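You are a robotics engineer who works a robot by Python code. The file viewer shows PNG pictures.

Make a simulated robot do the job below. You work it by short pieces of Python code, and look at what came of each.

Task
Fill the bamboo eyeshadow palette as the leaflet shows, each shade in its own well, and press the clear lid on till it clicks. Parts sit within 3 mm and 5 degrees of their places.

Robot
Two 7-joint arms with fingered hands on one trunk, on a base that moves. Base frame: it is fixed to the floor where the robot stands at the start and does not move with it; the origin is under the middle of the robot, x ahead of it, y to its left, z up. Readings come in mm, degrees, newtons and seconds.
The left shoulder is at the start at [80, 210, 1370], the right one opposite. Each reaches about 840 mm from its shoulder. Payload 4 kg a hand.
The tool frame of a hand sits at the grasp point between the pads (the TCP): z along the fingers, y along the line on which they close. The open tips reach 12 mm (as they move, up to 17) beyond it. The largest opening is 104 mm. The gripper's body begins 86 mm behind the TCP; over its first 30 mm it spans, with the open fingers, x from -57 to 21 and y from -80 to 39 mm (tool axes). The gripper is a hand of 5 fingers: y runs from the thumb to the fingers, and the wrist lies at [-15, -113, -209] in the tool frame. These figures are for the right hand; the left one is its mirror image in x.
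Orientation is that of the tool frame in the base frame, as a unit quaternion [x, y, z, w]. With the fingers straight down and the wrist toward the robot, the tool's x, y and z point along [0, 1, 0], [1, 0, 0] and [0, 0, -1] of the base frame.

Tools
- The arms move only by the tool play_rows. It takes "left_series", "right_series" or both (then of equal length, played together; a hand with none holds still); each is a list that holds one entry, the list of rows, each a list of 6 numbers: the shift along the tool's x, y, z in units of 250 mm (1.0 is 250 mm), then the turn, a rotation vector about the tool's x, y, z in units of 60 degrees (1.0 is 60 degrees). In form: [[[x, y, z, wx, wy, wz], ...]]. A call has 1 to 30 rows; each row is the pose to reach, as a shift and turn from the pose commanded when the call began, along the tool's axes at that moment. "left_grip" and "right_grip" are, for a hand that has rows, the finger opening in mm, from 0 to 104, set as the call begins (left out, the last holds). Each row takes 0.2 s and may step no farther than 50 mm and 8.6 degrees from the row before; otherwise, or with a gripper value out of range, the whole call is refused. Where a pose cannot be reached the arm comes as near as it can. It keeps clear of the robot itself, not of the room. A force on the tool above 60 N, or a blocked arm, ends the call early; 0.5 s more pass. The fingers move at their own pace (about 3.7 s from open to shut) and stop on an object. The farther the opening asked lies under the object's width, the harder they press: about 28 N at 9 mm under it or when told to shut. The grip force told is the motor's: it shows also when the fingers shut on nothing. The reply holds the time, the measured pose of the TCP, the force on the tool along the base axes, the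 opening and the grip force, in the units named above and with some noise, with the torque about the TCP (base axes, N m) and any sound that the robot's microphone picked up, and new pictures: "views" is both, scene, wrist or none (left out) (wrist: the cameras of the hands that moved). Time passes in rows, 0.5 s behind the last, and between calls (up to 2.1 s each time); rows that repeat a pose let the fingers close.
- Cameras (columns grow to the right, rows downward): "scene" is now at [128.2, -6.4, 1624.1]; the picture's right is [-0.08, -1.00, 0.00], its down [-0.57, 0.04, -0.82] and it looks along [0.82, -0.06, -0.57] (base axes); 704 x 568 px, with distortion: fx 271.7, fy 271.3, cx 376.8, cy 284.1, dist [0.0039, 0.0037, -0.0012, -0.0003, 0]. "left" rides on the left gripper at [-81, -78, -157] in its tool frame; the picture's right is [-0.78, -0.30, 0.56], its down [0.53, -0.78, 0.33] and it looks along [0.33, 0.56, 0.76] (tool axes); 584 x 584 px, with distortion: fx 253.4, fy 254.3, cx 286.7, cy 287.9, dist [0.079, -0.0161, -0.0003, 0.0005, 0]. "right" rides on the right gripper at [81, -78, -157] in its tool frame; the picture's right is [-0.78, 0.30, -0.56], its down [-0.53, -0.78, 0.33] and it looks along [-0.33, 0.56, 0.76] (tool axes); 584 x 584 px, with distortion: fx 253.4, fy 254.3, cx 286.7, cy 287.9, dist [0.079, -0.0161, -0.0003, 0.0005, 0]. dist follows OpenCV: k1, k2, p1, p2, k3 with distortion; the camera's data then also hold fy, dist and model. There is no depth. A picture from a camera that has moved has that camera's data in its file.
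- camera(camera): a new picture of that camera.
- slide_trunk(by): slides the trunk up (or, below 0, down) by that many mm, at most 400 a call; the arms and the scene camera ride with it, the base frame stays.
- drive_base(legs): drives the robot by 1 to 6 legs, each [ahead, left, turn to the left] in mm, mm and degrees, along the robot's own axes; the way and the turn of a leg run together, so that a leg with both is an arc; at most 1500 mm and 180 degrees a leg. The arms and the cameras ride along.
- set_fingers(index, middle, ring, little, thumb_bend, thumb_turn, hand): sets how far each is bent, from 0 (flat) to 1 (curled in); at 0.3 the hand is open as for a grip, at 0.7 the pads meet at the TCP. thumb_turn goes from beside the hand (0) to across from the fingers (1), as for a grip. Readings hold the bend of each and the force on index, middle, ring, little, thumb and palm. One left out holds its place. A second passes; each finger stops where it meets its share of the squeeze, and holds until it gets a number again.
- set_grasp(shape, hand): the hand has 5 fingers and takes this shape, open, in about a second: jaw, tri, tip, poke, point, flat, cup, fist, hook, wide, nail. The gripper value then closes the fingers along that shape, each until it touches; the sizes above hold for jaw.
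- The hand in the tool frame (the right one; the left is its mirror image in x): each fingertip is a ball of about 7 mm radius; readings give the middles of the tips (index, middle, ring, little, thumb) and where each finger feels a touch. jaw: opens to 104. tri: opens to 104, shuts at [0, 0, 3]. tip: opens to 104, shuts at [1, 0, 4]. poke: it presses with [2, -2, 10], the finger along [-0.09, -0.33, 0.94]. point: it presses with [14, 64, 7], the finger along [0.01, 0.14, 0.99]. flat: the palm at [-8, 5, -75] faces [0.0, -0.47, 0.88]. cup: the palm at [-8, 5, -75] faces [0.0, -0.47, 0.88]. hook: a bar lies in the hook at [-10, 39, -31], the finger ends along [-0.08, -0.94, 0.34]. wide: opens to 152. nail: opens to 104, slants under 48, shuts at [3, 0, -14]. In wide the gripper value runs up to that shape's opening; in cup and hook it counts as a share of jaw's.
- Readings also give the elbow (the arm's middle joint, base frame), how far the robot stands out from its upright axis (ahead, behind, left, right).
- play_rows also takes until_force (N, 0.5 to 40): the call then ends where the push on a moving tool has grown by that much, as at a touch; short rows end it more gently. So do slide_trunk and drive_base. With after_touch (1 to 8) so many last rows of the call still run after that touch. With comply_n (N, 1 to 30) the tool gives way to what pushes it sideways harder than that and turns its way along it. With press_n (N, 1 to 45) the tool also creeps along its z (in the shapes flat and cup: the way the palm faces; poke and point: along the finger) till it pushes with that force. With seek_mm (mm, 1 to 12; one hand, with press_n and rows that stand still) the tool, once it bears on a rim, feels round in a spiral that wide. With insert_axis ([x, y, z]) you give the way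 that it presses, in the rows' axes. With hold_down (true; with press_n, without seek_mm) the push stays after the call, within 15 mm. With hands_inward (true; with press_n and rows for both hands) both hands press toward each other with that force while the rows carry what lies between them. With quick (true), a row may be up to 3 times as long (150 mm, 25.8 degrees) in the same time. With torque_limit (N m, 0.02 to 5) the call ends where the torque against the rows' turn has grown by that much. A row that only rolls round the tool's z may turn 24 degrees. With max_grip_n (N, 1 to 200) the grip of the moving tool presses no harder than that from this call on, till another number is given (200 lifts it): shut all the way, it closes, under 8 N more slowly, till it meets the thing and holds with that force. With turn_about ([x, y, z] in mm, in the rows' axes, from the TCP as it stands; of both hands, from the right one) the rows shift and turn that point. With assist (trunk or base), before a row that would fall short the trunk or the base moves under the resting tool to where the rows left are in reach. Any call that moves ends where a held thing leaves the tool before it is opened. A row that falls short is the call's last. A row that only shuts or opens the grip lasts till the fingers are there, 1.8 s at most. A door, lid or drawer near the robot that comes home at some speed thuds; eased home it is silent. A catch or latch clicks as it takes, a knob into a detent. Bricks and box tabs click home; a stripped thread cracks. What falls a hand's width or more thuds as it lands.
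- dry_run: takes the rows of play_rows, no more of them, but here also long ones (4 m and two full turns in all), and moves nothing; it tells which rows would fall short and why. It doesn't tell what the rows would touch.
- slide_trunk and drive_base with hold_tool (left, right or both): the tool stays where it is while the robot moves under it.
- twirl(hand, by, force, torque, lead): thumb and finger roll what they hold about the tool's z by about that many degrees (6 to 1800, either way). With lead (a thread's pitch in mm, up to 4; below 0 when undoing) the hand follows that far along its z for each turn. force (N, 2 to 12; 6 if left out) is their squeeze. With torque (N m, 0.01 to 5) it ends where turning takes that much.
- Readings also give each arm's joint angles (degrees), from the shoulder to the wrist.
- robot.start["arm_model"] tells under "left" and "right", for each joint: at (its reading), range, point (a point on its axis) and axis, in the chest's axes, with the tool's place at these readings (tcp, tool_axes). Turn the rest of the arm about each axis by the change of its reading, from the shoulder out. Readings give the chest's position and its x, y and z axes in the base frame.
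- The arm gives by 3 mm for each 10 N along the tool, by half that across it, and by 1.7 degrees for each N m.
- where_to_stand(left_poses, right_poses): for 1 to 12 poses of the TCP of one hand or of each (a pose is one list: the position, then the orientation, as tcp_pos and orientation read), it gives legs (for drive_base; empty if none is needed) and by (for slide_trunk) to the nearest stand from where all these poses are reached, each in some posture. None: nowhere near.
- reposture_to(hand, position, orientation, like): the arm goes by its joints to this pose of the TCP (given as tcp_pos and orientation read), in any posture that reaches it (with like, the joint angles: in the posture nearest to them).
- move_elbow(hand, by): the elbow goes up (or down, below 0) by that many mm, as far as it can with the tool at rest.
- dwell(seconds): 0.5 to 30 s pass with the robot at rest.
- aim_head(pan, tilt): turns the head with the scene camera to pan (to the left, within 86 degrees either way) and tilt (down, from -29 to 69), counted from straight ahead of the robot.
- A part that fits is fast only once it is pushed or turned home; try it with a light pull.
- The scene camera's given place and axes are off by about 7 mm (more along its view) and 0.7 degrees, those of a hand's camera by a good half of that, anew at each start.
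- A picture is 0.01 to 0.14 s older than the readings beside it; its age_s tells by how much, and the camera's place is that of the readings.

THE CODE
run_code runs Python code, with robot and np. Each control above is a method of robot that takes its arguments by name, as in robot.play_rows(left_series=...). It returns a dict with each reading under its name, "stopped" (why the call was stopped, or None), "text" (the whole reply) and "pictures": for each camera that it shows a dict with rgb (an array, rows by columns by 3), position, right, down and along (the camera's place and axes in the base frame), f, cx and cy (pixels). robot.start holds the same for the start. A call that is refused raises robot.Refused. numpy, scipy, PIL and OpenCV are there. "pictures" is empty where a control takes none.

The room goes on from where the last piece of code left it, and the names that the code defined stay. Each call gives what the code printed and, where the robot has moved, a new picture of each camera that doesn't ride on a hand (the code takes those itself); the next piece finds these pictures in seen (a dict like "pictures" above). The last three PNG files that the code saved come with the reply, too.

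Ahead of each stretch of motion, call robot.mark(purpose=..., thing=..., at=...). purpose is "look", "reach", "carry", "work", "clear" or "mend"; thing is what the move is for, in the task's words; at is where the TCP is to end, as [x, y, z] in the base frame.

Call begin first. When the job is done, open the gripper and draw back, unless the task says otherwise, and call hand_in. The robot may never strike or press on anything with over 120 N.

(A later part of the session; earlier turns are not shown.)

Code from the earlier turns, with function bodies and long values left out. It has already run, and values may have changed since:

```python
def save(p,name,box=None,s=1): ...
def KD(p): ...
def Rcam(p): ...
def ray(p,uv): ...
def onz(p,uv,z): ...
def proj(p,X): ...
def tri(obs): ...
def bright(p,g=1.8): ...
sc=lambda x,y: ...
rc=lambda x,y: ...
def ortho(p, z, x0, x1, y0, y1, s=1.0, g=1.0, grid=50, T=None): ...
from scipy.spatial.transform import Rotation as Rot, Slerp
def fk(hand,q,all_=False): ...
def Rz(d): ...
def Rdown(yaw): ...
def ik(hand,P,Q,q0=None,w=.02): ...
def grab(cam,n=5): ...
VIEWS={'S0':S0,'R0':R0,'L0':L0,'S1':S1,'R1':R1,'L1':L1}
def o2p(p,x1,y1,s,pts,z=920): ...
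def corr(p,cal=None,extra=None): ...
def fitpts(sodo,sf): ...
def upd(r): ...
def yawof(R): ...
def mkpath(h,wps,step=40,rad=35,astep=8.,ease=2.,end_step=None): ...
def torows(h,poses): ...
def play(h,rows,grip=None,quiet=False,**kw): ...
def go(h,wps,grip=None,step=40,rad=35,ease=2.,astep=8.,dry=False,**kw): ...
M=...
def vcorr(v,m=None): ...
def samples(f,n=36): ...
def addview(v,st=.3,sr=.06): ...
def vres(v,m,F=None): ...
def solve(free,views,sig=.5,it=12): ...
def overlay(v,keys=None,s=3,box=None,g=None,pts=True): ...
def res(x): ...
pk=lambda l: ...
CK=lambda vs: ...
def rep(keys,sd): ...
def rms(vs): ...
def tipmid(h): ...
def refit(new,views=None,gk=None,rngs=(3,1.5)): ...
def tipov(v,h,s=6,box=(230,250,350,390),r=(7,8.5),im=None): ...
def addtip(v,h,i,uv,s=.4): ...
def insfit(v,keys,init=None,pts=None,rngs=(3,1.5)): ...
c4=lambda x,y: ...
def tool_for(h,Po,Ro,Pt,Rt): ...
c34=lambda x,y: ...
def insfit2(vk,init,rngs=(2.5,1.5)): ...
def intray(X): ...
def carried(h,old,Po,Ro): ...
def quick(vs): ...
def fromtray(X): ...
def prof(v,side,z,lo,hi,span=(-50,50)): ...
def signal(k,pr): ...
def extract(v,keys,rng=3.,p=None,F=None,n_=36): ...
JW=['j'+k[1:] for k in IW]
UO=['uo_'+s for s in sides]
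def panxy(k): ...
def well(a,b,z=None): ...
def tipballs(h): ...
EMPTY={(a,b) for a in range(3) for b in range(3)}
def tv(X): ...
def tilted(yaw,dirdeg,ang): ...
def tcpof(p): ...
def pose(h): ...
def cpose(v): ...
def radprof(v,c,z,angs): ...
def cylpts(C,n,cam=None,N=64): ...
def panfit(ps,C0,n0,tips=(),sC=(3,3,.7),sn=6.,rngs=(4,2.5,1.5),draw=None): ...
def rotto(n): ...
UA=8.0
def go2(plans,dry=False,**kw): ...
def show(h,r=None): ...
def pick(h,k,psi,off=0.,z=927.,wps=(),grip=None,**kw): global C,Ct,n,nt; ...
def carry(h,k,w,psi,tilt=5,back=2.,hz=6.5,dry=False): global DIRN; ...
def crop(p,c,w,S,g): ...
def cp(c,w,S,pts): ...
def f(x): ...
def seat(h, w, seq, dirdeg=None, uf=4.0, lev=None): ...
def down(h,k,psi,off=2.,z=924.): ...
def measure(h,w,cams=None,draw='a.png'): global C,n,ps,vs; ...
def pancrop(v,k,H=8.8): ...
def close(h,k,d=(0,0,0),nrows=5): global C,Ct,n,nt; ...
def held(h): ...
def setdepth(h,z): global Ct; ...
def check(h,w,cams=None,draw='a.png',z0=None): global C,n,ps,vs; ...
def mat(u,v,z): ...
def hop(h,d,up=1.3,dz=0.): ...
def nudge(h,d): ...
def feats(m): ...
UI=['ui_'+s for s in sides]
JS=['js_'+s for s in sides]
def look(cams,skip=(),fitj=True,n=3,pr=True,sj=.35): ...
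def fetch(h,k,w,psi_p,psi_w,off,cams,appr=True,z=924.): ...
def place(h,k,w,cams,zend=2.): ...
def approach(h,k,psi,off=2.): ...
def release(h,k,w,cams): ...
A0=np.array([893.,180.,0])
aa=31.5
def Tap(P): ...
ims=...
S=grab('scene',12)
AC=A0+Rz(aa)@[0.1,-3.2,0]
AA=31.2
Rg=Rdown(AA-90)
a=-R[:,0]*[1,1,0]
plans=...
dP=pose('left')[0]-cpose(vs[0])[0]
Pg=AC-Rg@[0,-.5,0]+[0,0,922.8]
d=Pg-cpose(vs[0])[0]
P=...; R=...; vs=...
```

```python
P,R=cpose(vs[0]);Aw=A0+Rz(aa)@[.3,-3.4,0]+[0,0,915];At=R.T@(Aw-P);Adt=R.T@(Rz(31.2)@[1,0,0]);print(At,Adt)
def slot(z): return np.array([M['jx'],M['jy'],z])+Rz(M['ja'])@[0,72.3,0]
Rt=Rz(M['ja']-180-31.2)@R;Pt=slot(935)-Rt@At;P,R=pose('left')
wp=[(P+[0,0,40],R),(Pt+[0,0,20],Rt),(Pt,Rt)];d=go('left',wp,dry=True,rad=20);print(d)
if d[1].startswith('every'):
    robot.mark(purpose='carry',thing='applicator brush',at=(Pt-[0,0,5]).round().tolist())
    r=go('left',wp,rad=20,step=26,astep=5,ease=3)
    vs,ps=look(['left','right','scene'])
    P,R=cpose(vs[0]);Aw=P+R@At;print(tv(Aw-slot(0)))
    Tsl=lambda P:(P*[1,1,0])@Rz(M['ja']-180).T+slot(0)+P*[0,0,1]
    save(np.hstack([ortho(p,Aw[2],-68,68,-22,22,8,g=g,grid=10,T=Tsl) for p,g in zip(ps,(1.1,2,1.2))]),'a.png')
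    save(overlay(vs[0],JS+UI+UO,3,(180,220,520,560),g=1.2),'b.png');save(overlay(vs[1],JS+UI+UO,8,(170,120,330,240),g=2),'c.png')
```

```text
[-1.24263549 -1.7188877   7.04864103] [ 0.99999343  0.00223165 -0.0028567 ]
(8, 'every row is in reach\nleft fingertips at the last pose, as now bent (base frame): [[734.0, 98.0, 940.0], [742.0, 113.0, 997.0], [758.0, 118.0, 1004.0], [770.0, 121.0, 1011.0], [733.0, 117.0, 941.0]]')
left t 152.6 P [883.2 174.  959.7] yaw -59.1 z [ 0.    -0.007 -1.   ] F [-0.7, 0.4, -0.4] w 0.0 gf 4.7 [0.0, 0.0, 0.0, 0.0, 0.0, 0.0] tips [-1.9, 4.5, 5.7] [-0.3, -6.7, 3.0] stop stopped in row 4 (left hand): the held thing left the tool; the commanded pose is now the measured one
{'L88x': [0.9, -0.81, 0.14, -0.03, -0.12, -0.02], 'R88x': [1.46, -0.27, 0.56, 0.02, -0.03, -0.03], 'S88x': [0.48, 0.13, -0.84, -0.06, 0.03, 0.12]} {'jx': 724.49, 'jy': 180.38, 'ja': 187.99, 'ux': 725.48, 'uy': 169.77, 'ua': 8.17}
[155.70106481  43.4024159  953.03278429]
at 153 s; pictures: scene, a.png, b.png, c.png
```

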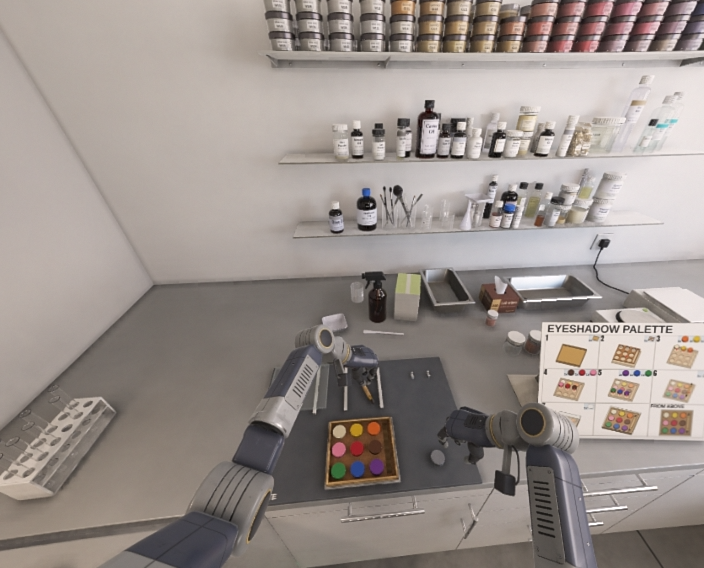

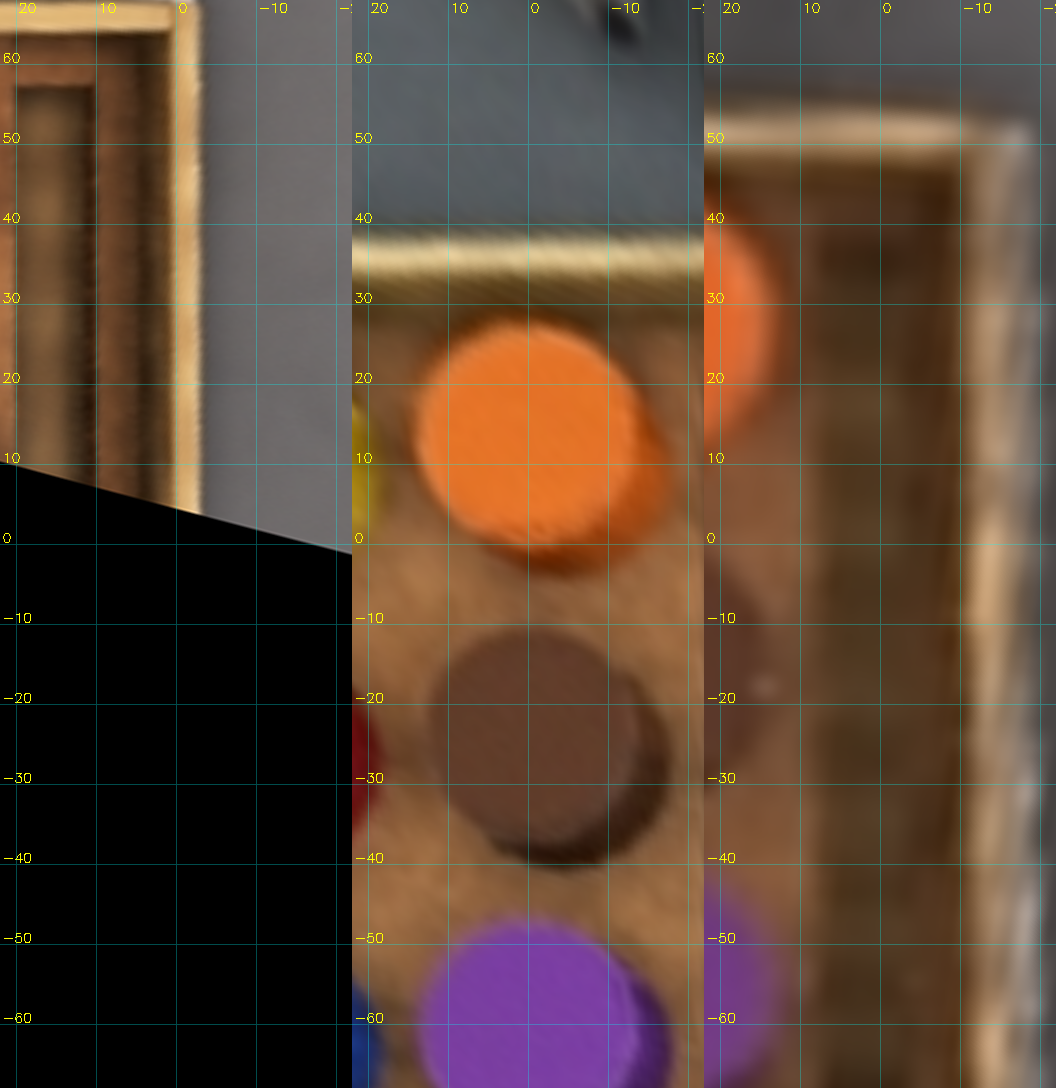

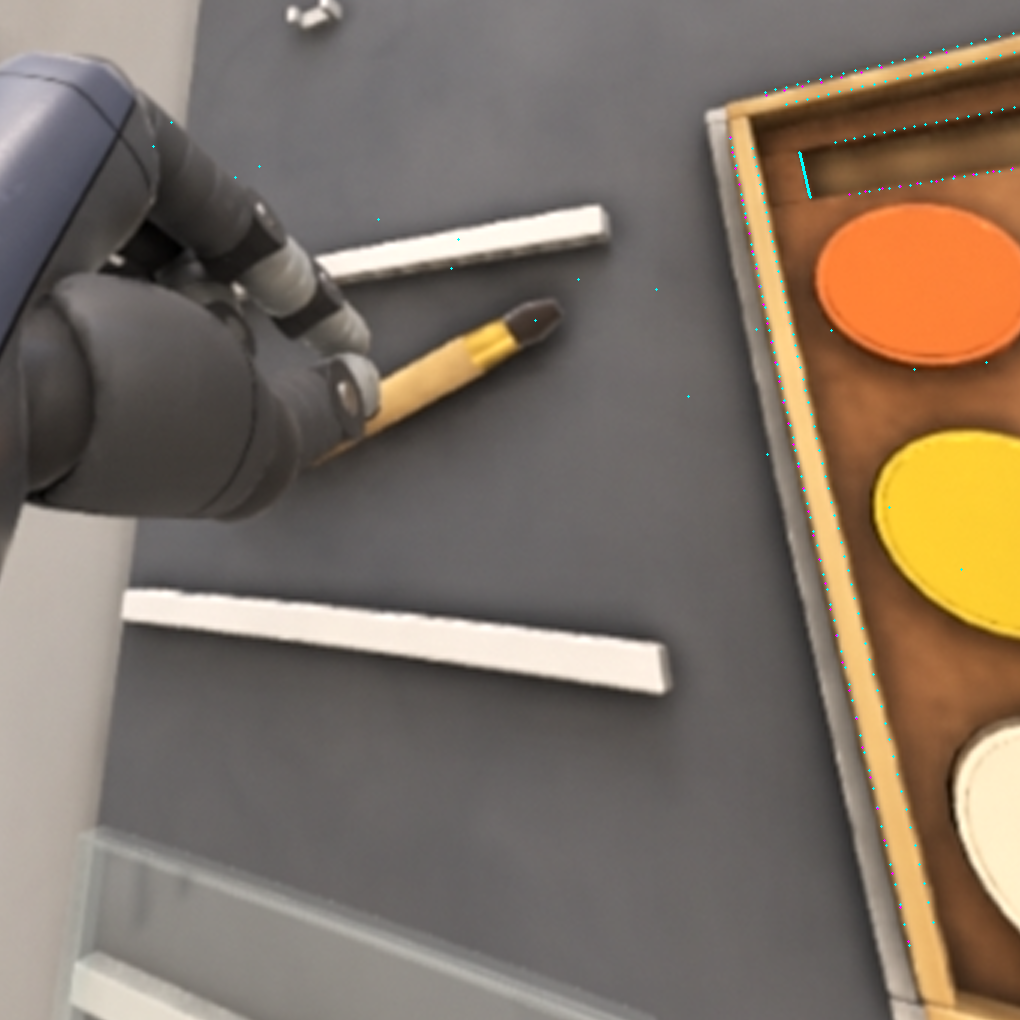

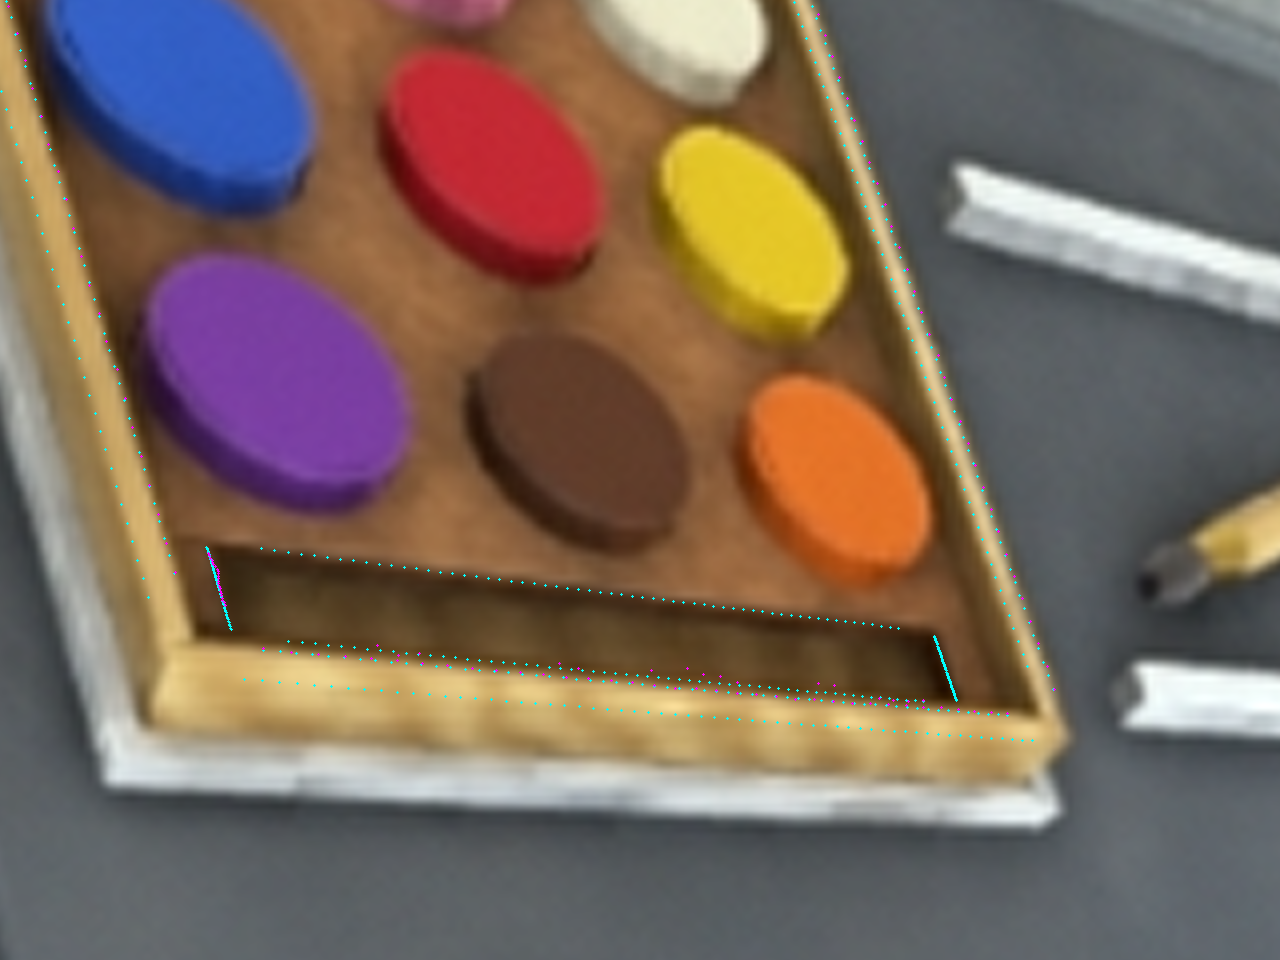

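```python
im0=ortho(ps[0],915,-65,65,-22,22,8,g=1.1,grid=10,T=Tap)
AC=A0+Rz(aa)@[0,-3.3,0];Pg=AC-Rg@[-1,-.3,0]+[0,0,921.5];dP=pose('left')[0]-cpose(vs[0])[0]
robot.mark(purpose='mend',thing='applicator brush',at=(Pg-[0,0,2]).round().tolist())
r=go('left',[(Pg+dP+[0,0,20],Rg),(Pg+dP,Rg)],step=9,grip=20,rad=10)
r=play('left',[[0]*6]*4,press_n=4)
vs,ps=look(['left','right'],fitj=False);print(Pg-cpose(vs[0])[0])
save(np.hstack([im0]+[ortho(p,915,-65,65,-22,22,8,g=g,grid=10,T=Tap) for p,g in zip(ps,(1.1,2))]),'c.png')
save(bright(ps[1],2),'b.png',(280,120,400,230),8)
```

```text
left t 154.4 P [893.5 177.6 922.2] yaw -58.7 z [-0.001  0.004 -1.   ] F [-0.8, 0.5, 0.1] w 20.5 gf 0.1 [0.2, 0.0, 0.1, 0.0, 0.0, 0.0] tips [-0.7, 17.1, 3.7] [-0.3, -18.1, 3.1] stop 
    {'left_touch': [[-3.7, 19.0, 11.8], None, None, None, None]}
left t 155.3 P [893.8 177.4 922. ] yaw -58.8 z [-0.001  0.003 -1.   ] F [-0.6, -0.8, 4.5] w 20.5 gf 0.1 [1.9, 0.0, 0.0, 0.1, 1.7, 0.0] tips [-0.7, 17.1, 3.7] [-0.3, -18.1, 3.1] stop 
    {'left_mean force': [-0.46, -0.42, 3.45], 'left_touch': [[-2.5, 19.3, 11.5], None, None, None, [-4.1, -21.5, 11.5]], 'right_mean force': [-0.12, 0.03, 0.02]}
{'L89x': [0.58, 0.08, 0.25, -0.03, -0.02, -0.05], 'R89x': [0.76, -0.5, 0.82, 0.04, -0.04, -0.02]} {}
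[ 1.35328932  0.1170257  -0.82980441]
at 155 s; pictures: scene, c.png, b.png
```

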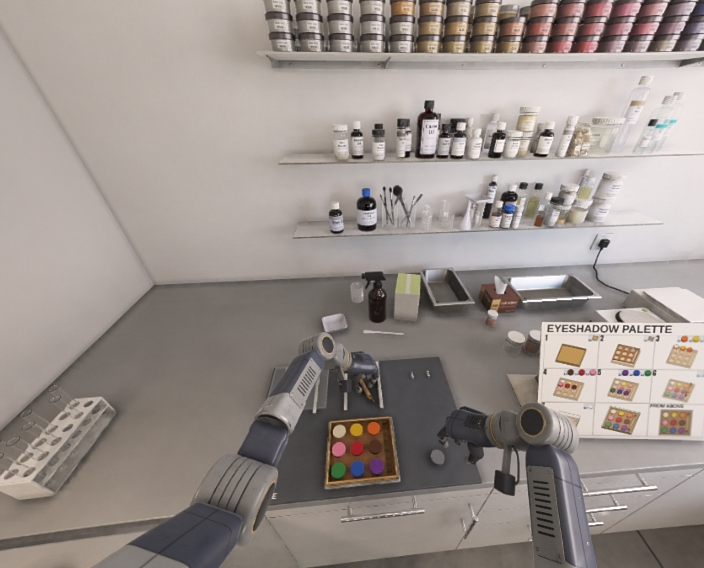

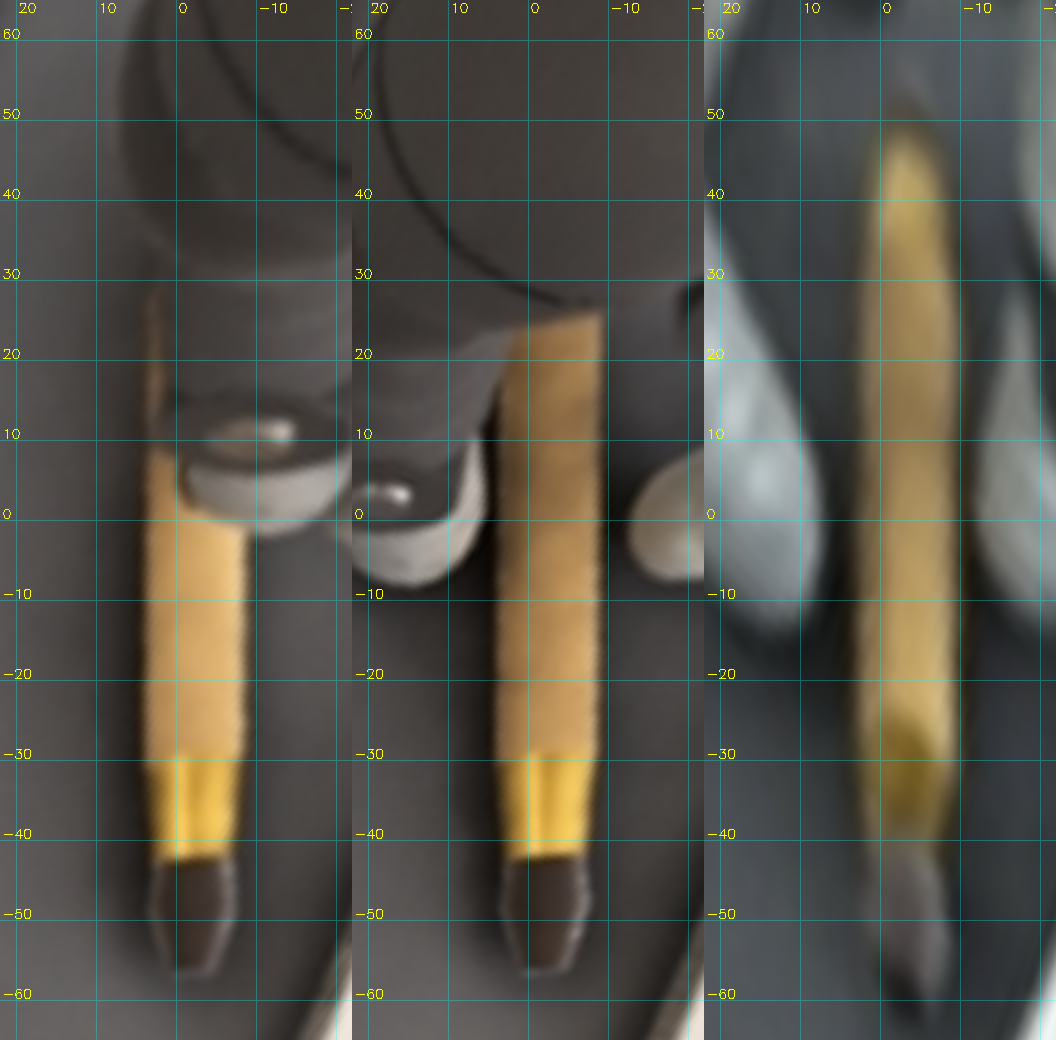

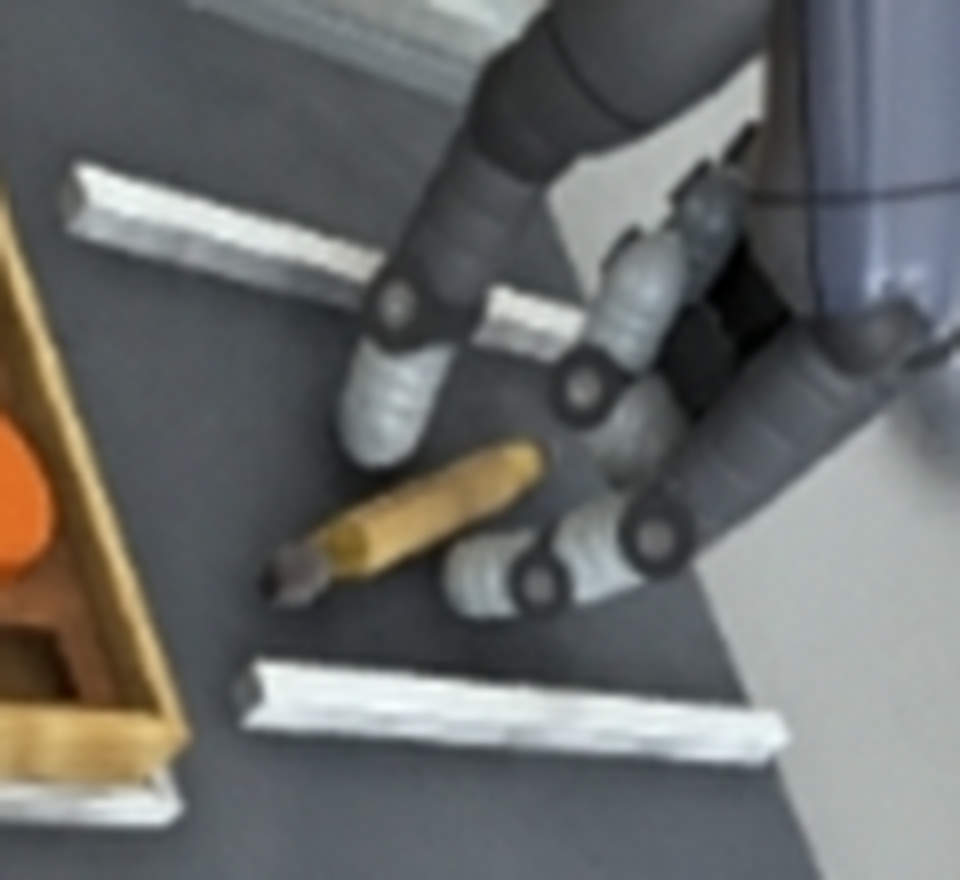

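```python
r=play('left',[[0]*6]*6,grip=0,press_n=4,max_grip_n=3)
p=grab('right');save(bright(p,2),'a.png',(290,140,380,220),10)
```

```text
left t 157.5 P [895.5 178.1 921.7] yaw -58.7 z [ 0.002  0.    -1.   ] F [1.3, -0.9, 4.1] w 3.3 gf 3.2 [6.5, 0.0, 0.0, 0.1, 3.0, 0.0] tips [-0.3, 10.8, 4.8] [0.2, -9.7, 3.1] stop 
    {'left_mean force': [1.01, -1.97, 3.93], 'left_touch': [[-1.4, 8.8, 9.2], None, None, None, [-0.2, -4.4, 4.2]], 'right_mean force': [0.19, -0.26, -0.05]}
at 158 s; pictures: scene, a.png
```

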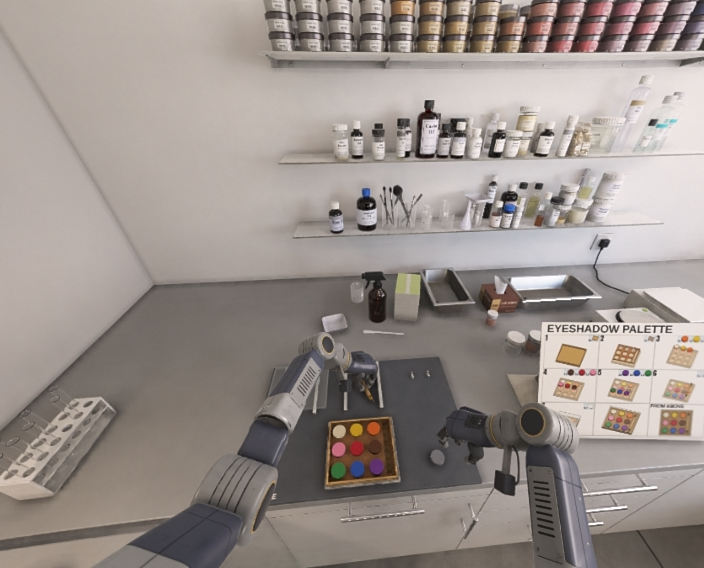

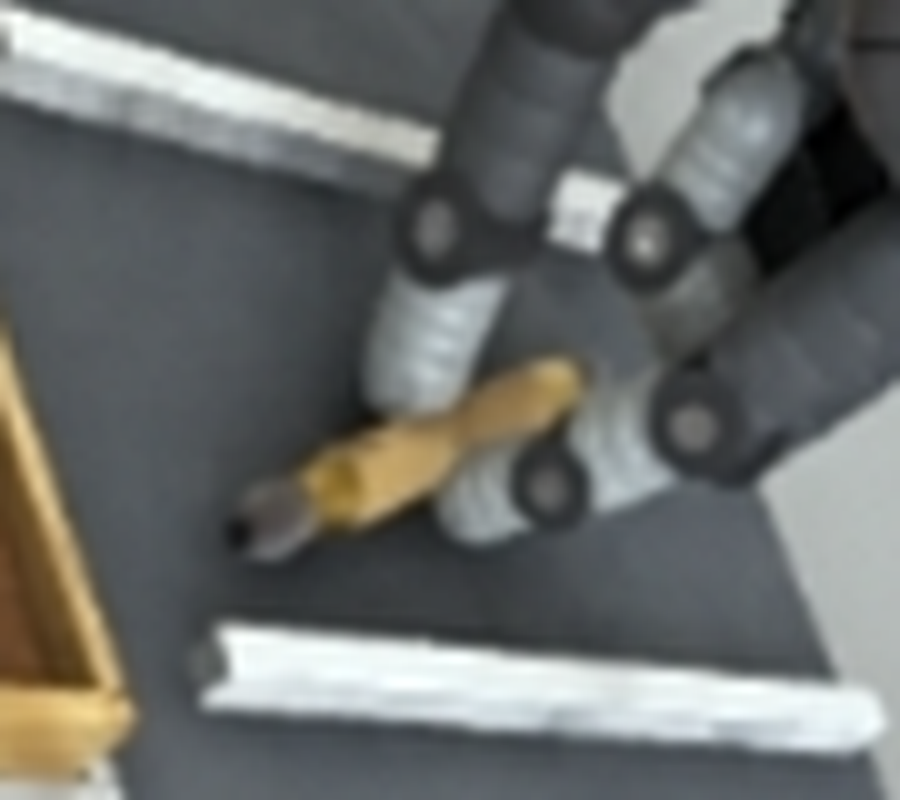

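```python
vs,ps=look(['left'],fitj=False);vG=vs[0];im0=ortho(ps[0],915,-65,65,-22,22,8,g=1.1,grid=10,T=Tap)
P,R=pose('left');robot.mark(purpose='carry',thing='applicator brush',at=(P+[0,0,16]).round().tolist())
r=play('left',torows('left',[(P+[0,0,z],R) for z in(1,3,6.5,11,16)]))
vs,ps=look(['left','right'],fitj=False);save(bright(ps[1],2),'a.png',(290,130,380,210),10);save(im0,'b.png')
save(np.hstack([crop(VIEWS[v],(330,335),50,6,1.2) for v in(vG,vs[0])]),'c.png')
```

```text
{'L90x': [0.09, 0.05, 0.42, -0.03, 0.05, -0.1]} {}
left t 159.0 P [892.9 177.3 934. ] yaw -58.7 z [-0.002  0.004 -1.   ] F [-0.8, 0.3, -0.8] w 0.0 gf 2.8 [0.0, 0.0, 0.0, 0.1, 0.0, 0.1] tips [-2.7, 5.8, 5.8] [-0.1, -6.6, 4.2] stop stopped in row 5 (left hand): the held thing left the tool; the commanded pose is now the measured one
{'L91x': [0.83, 0.09, 0.45, -0.03, -0.04, -0.08], 'R91x': [0.71, -1.01, -0.36, 0.04, 0.04, -0.06]} {}
at 159 s; pictures: scene, a.png, b.png, c.png
```

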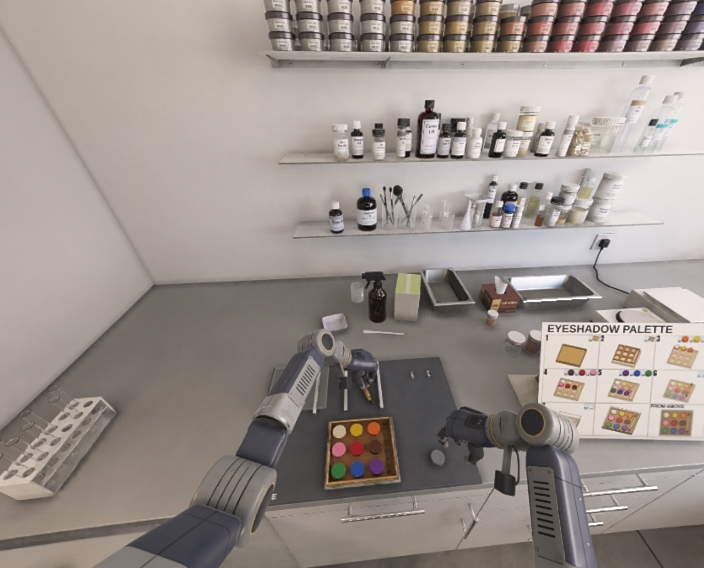

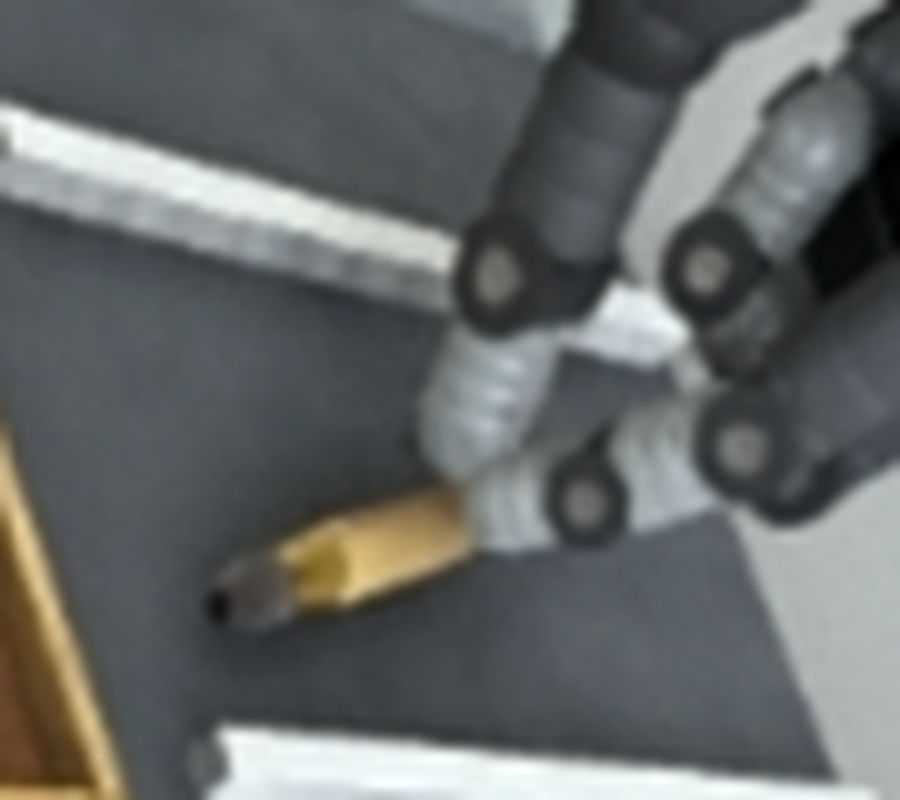

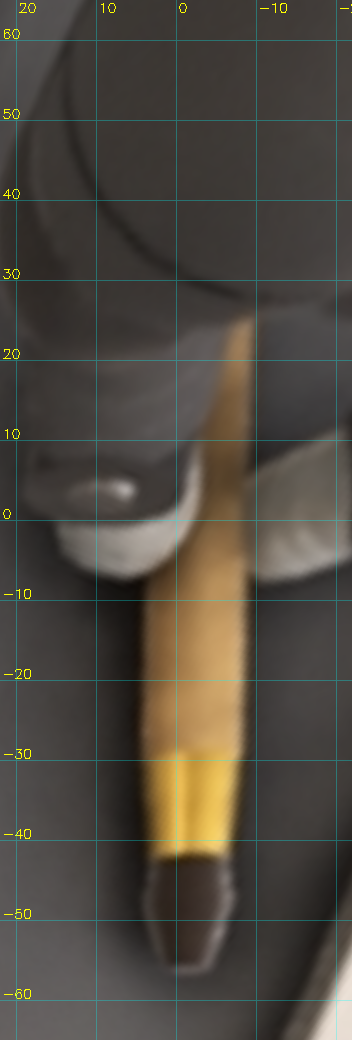

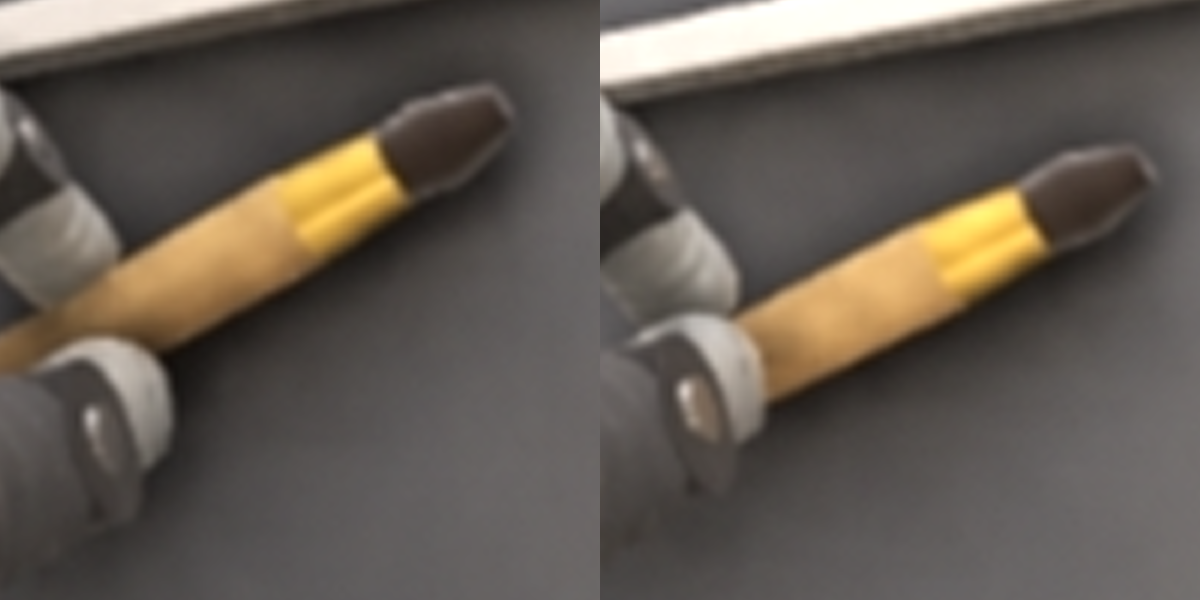

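```python
def toolortho(v,vt,x=2,g=1.3):
    P,R=cpose(vt)
    return ortho(vcorr(v),0,-15,70,-70,70,5,g=g,grid=10,T=lambda Q:np.c_[np.full(len(Q),x),Q[:,1],-Q[:,0]]@R.T+P)
save(np.vstack([np.hstack([toolortho('L10','R10',0),toolortho('L9','R9',0)]),np.hstack([toolortho('R2','R2',2,2.5),toolortho('R9','R9',2,2.5)])]),'a.png')
Tm=lambda P:(P*[1,1,0])@Rz(UA).T+mat(0,0,0)+P*[0,0,1]
save(np.hstack([ortho(vcorr('L91x'),916.5,70,270,-90,70,4,g=1.1,grid=20,T=Tm),ortho(vcorr('L26x'),916.5,70,270,-90,70,4,g=1.1,grid=20,T=Tm)]),'b.png')
```

```text
at 159 s; pictures: a.png, b.png
```

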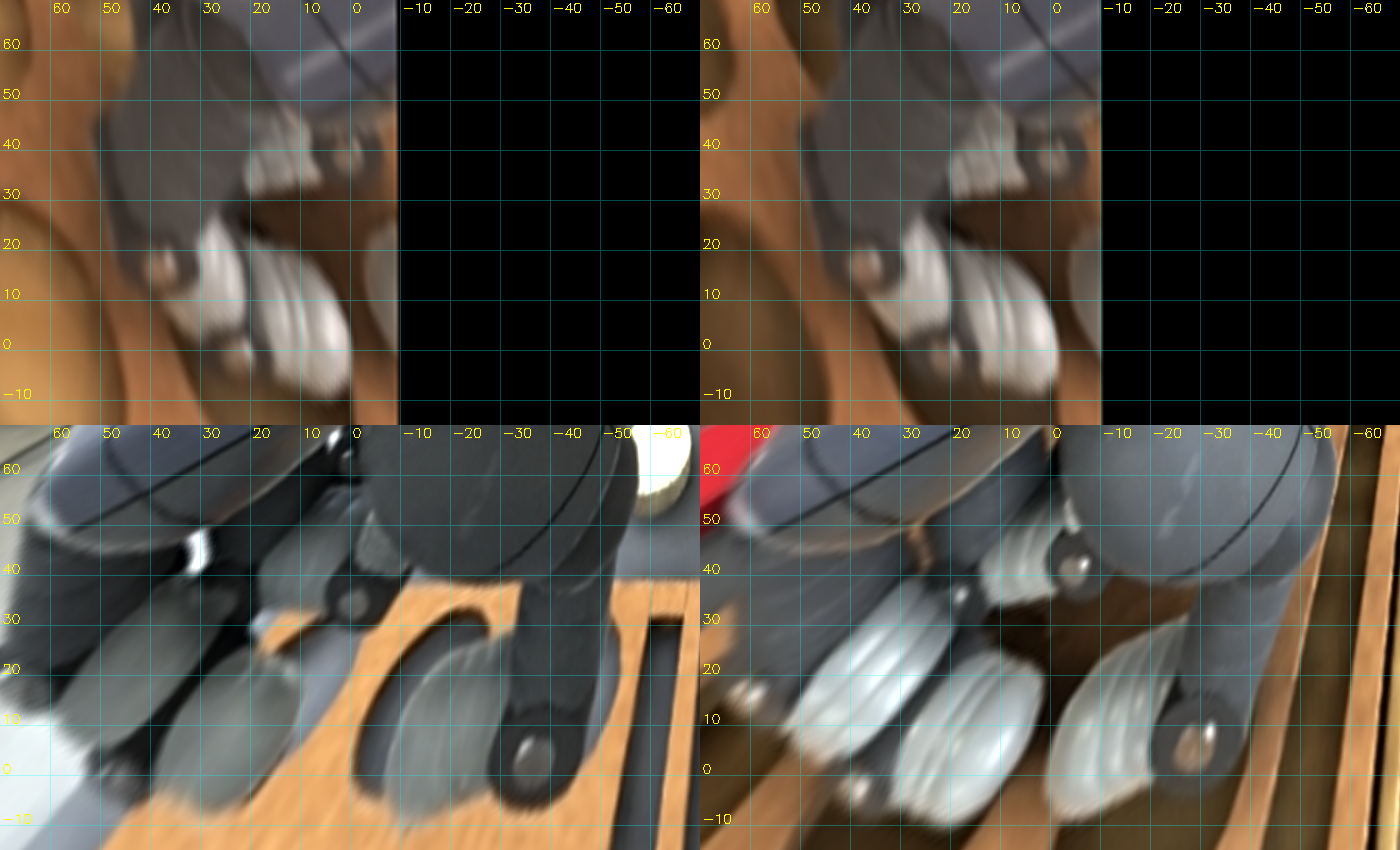

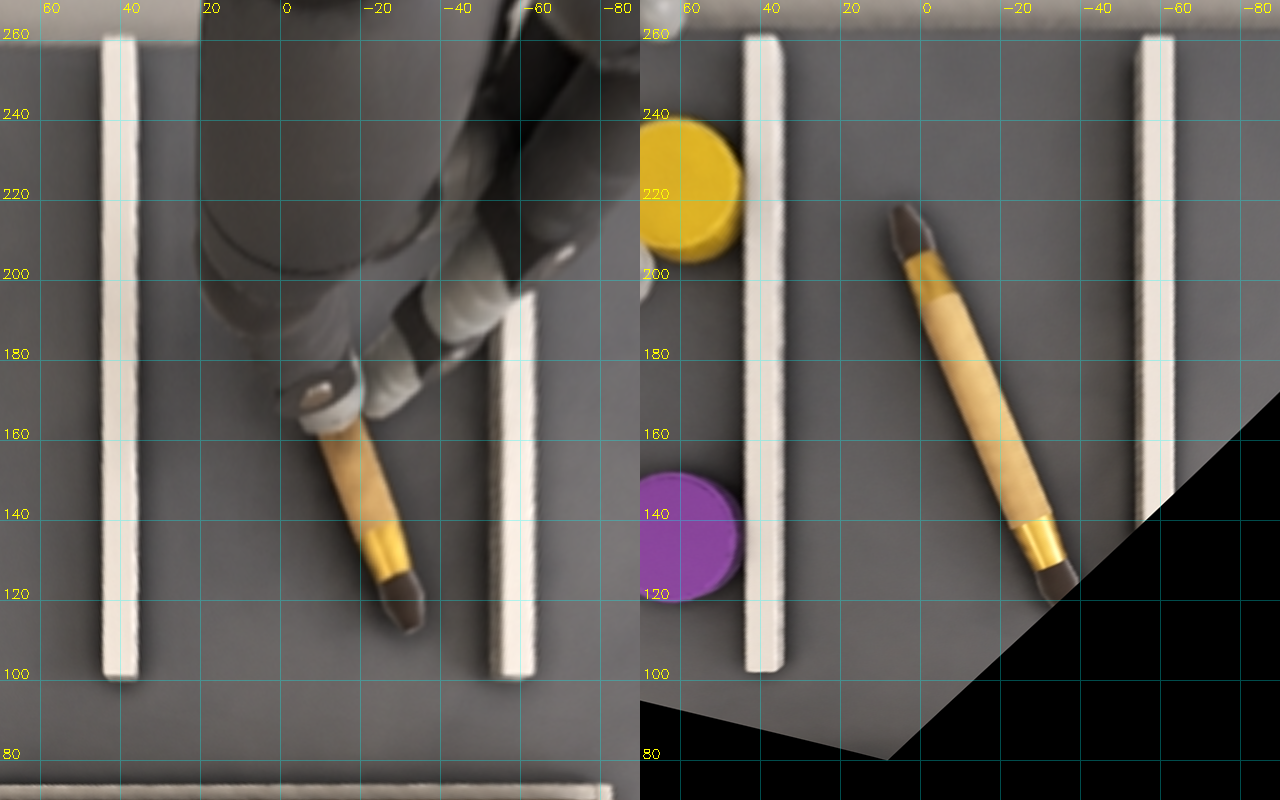

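```python
AC=mat(165.5,-13.5,0);AA=UA+20.3
Rg=Rdown(AA+4-90);Pg=AC+Rz(AA)@[2,.6,0]-Rg@[-3,-.4,0]+[0,0,908]
robot.mark(purpose='mend',thing='applicator brush',at=(Pg-[0,0,5]).round().tolist())
r=upd(robot.set_grasp(shape='nail',hand='left'))
P,R=pose('left');dP=P-cpose(vs[0])[0];sl=Slerp([0,1],Rot.from_matrix([R,Rg]));P1=Pg+dP+[0,0,12]
r=play('left',torows('left',[(P+(P1-P)*[t,t,max(0,(t-.55)/.45)],sl(t).as_matrix()) for t in np.linspace(0,1,12)[1:]]),grip=18,max_grip_n=5)
vs,ps=look(['left','right'],fitj=False);print(Pg-cpose(vs[0])[0])
save(bright(ps[1],2),'a.png',(280,120,400,230),8);save(bright(ps[0],1.2),'b.png',(200,230,420,450),4)
```

```text
left t 162.5 P [896.3 180.5 918.7] yaw -57.8 z [-0.005  0.003 -1.   ] F [0.4, -0.3, 1.2] w 17.9 gf 0.2 [0.0, 0.0, 0.0, 0.0, 0.0, 0.0] tips [-2.9, 16.2, -14.4] [-3.3, -17.0, -14.4] stop 
{'L92x': [0.37, -0.32, 0.59, -0.05, 0.01, 0.03], 'R92x': [0.57, -0.93, -0.28, 0.04, 0.04, -0.05]} {}
[  0.04438202   2.32703897 -11.26821683]
at 163 s; pictures: scene, a.png, b.png
```

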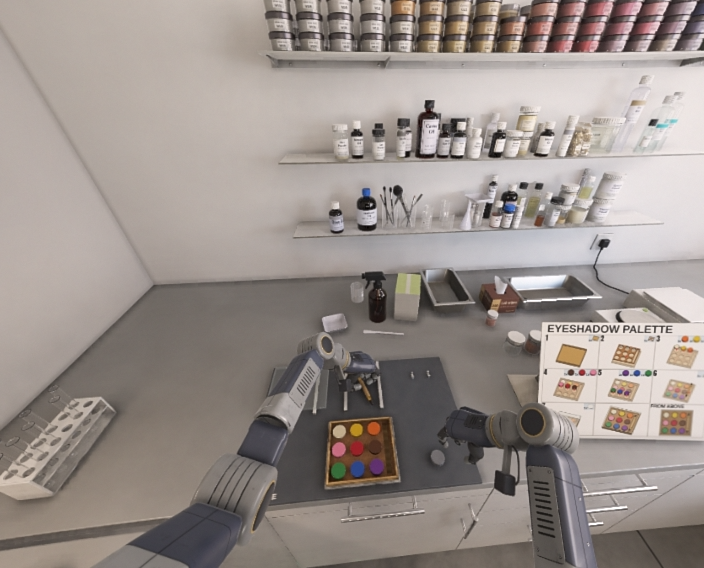

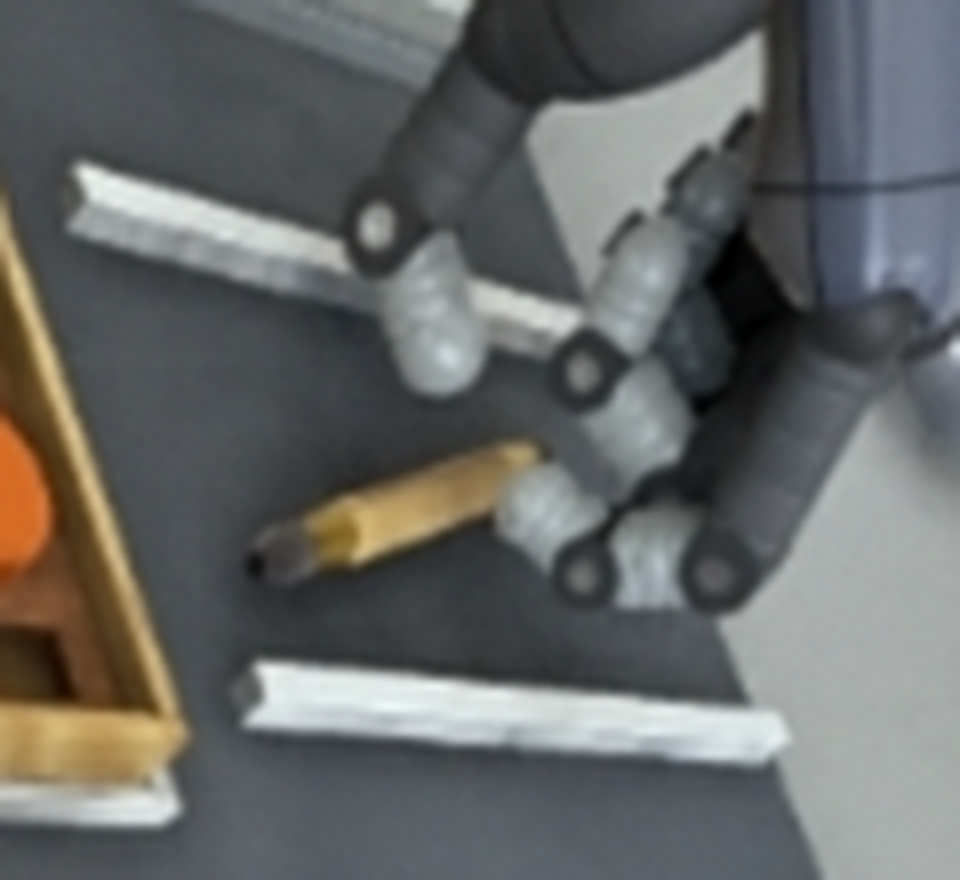

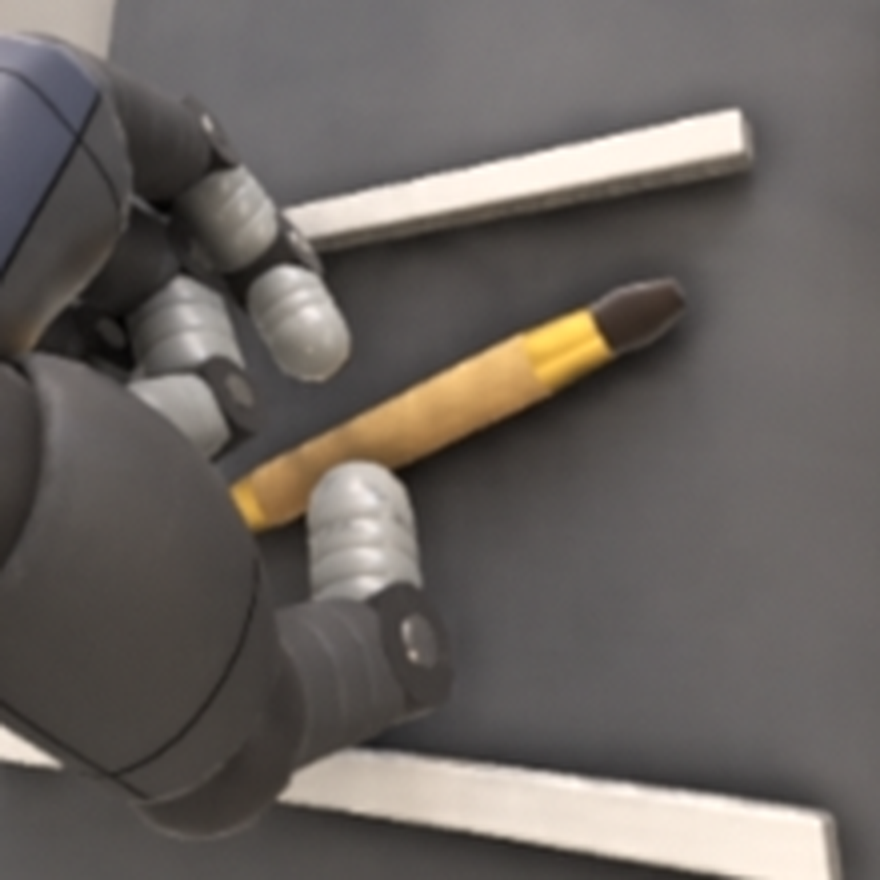

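```python
Tap2=lambda P:(P*[1,1,0])@Rz(AA).T+AC+P*[0,0,1]
im0=ortho(ps[0],915,-65,65,-22,22,8,g=1.1,grid=10,T=Tap2)
P,R=pose('left');D=Pg-cpose(vs[0])[0]+[0,0,-2.5]
r=play('left',torows('left',[(P+D*[.7,.7,.2],R),(P+D*[1,1,.55],R),(P+D*[1,1,.85],R),(P+D,R)]))
r=play('left',[[0]*6]*5,press_n=3)
vs,ps=look(['left','right'],fitj=False);print(Pg-cpose(vs[0])[0])
save(bright(ps[1],2),'a.png',(280,120,400,230),8);save(bright(ps[0],1.2),'b.png',(200,230,420,450),4)
save(np.hstack([im0,ortho(ps[0],915,-65,65,-22,22,8,g=1.1,grid=10,T=Tap2)]),'c.png')
```

```text
left t 163.6 P [897.6 184.7 905.1] yaw -57.7 z [-0.004  0.003 -1.   ] F [0.3, 0.5, -0.1] w 18.0 gf 0.1 [0.1, 0.0, 0.0, 0.0, 0.0, 0.1] tips [-2.9, 16.2, -14.4] [-3.3, -17.0, -14.4] stop 
left t 164.8 P [898.3 184.1 901.8] yaw -57.7 z [-0.004  0.003 -1.   ] F [-1.6, -0.4, 2.8] w 18.2 gf 0.1 [1.6, 0.1, 0.1, 0.0, 1.4, 0.1] tips [-2.9, 16.2, -14.4] [-3.3, -17.0, -14.4] stop 
    {'left_mean force': [-0.18, -0.18, 1.18], 'left_touch': [[-6.4, 14.9, -6.2], None, None, None, [-0.7, -15.3, -7.9]], 'right_mean force': [-0.2, 0.04, 0.19]}
{'L93x': [-0.75, 0.04, 0.36, -0.02, 0.08, -0.05], 'R93x': [0.36, -0.19, 0.45, 0.03, -0.01, -0.06]} {}
[-0.59902059 -1.63221102  5.94256527]
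at 165 s; pictures: scene, a.png, b.png, c.png
```

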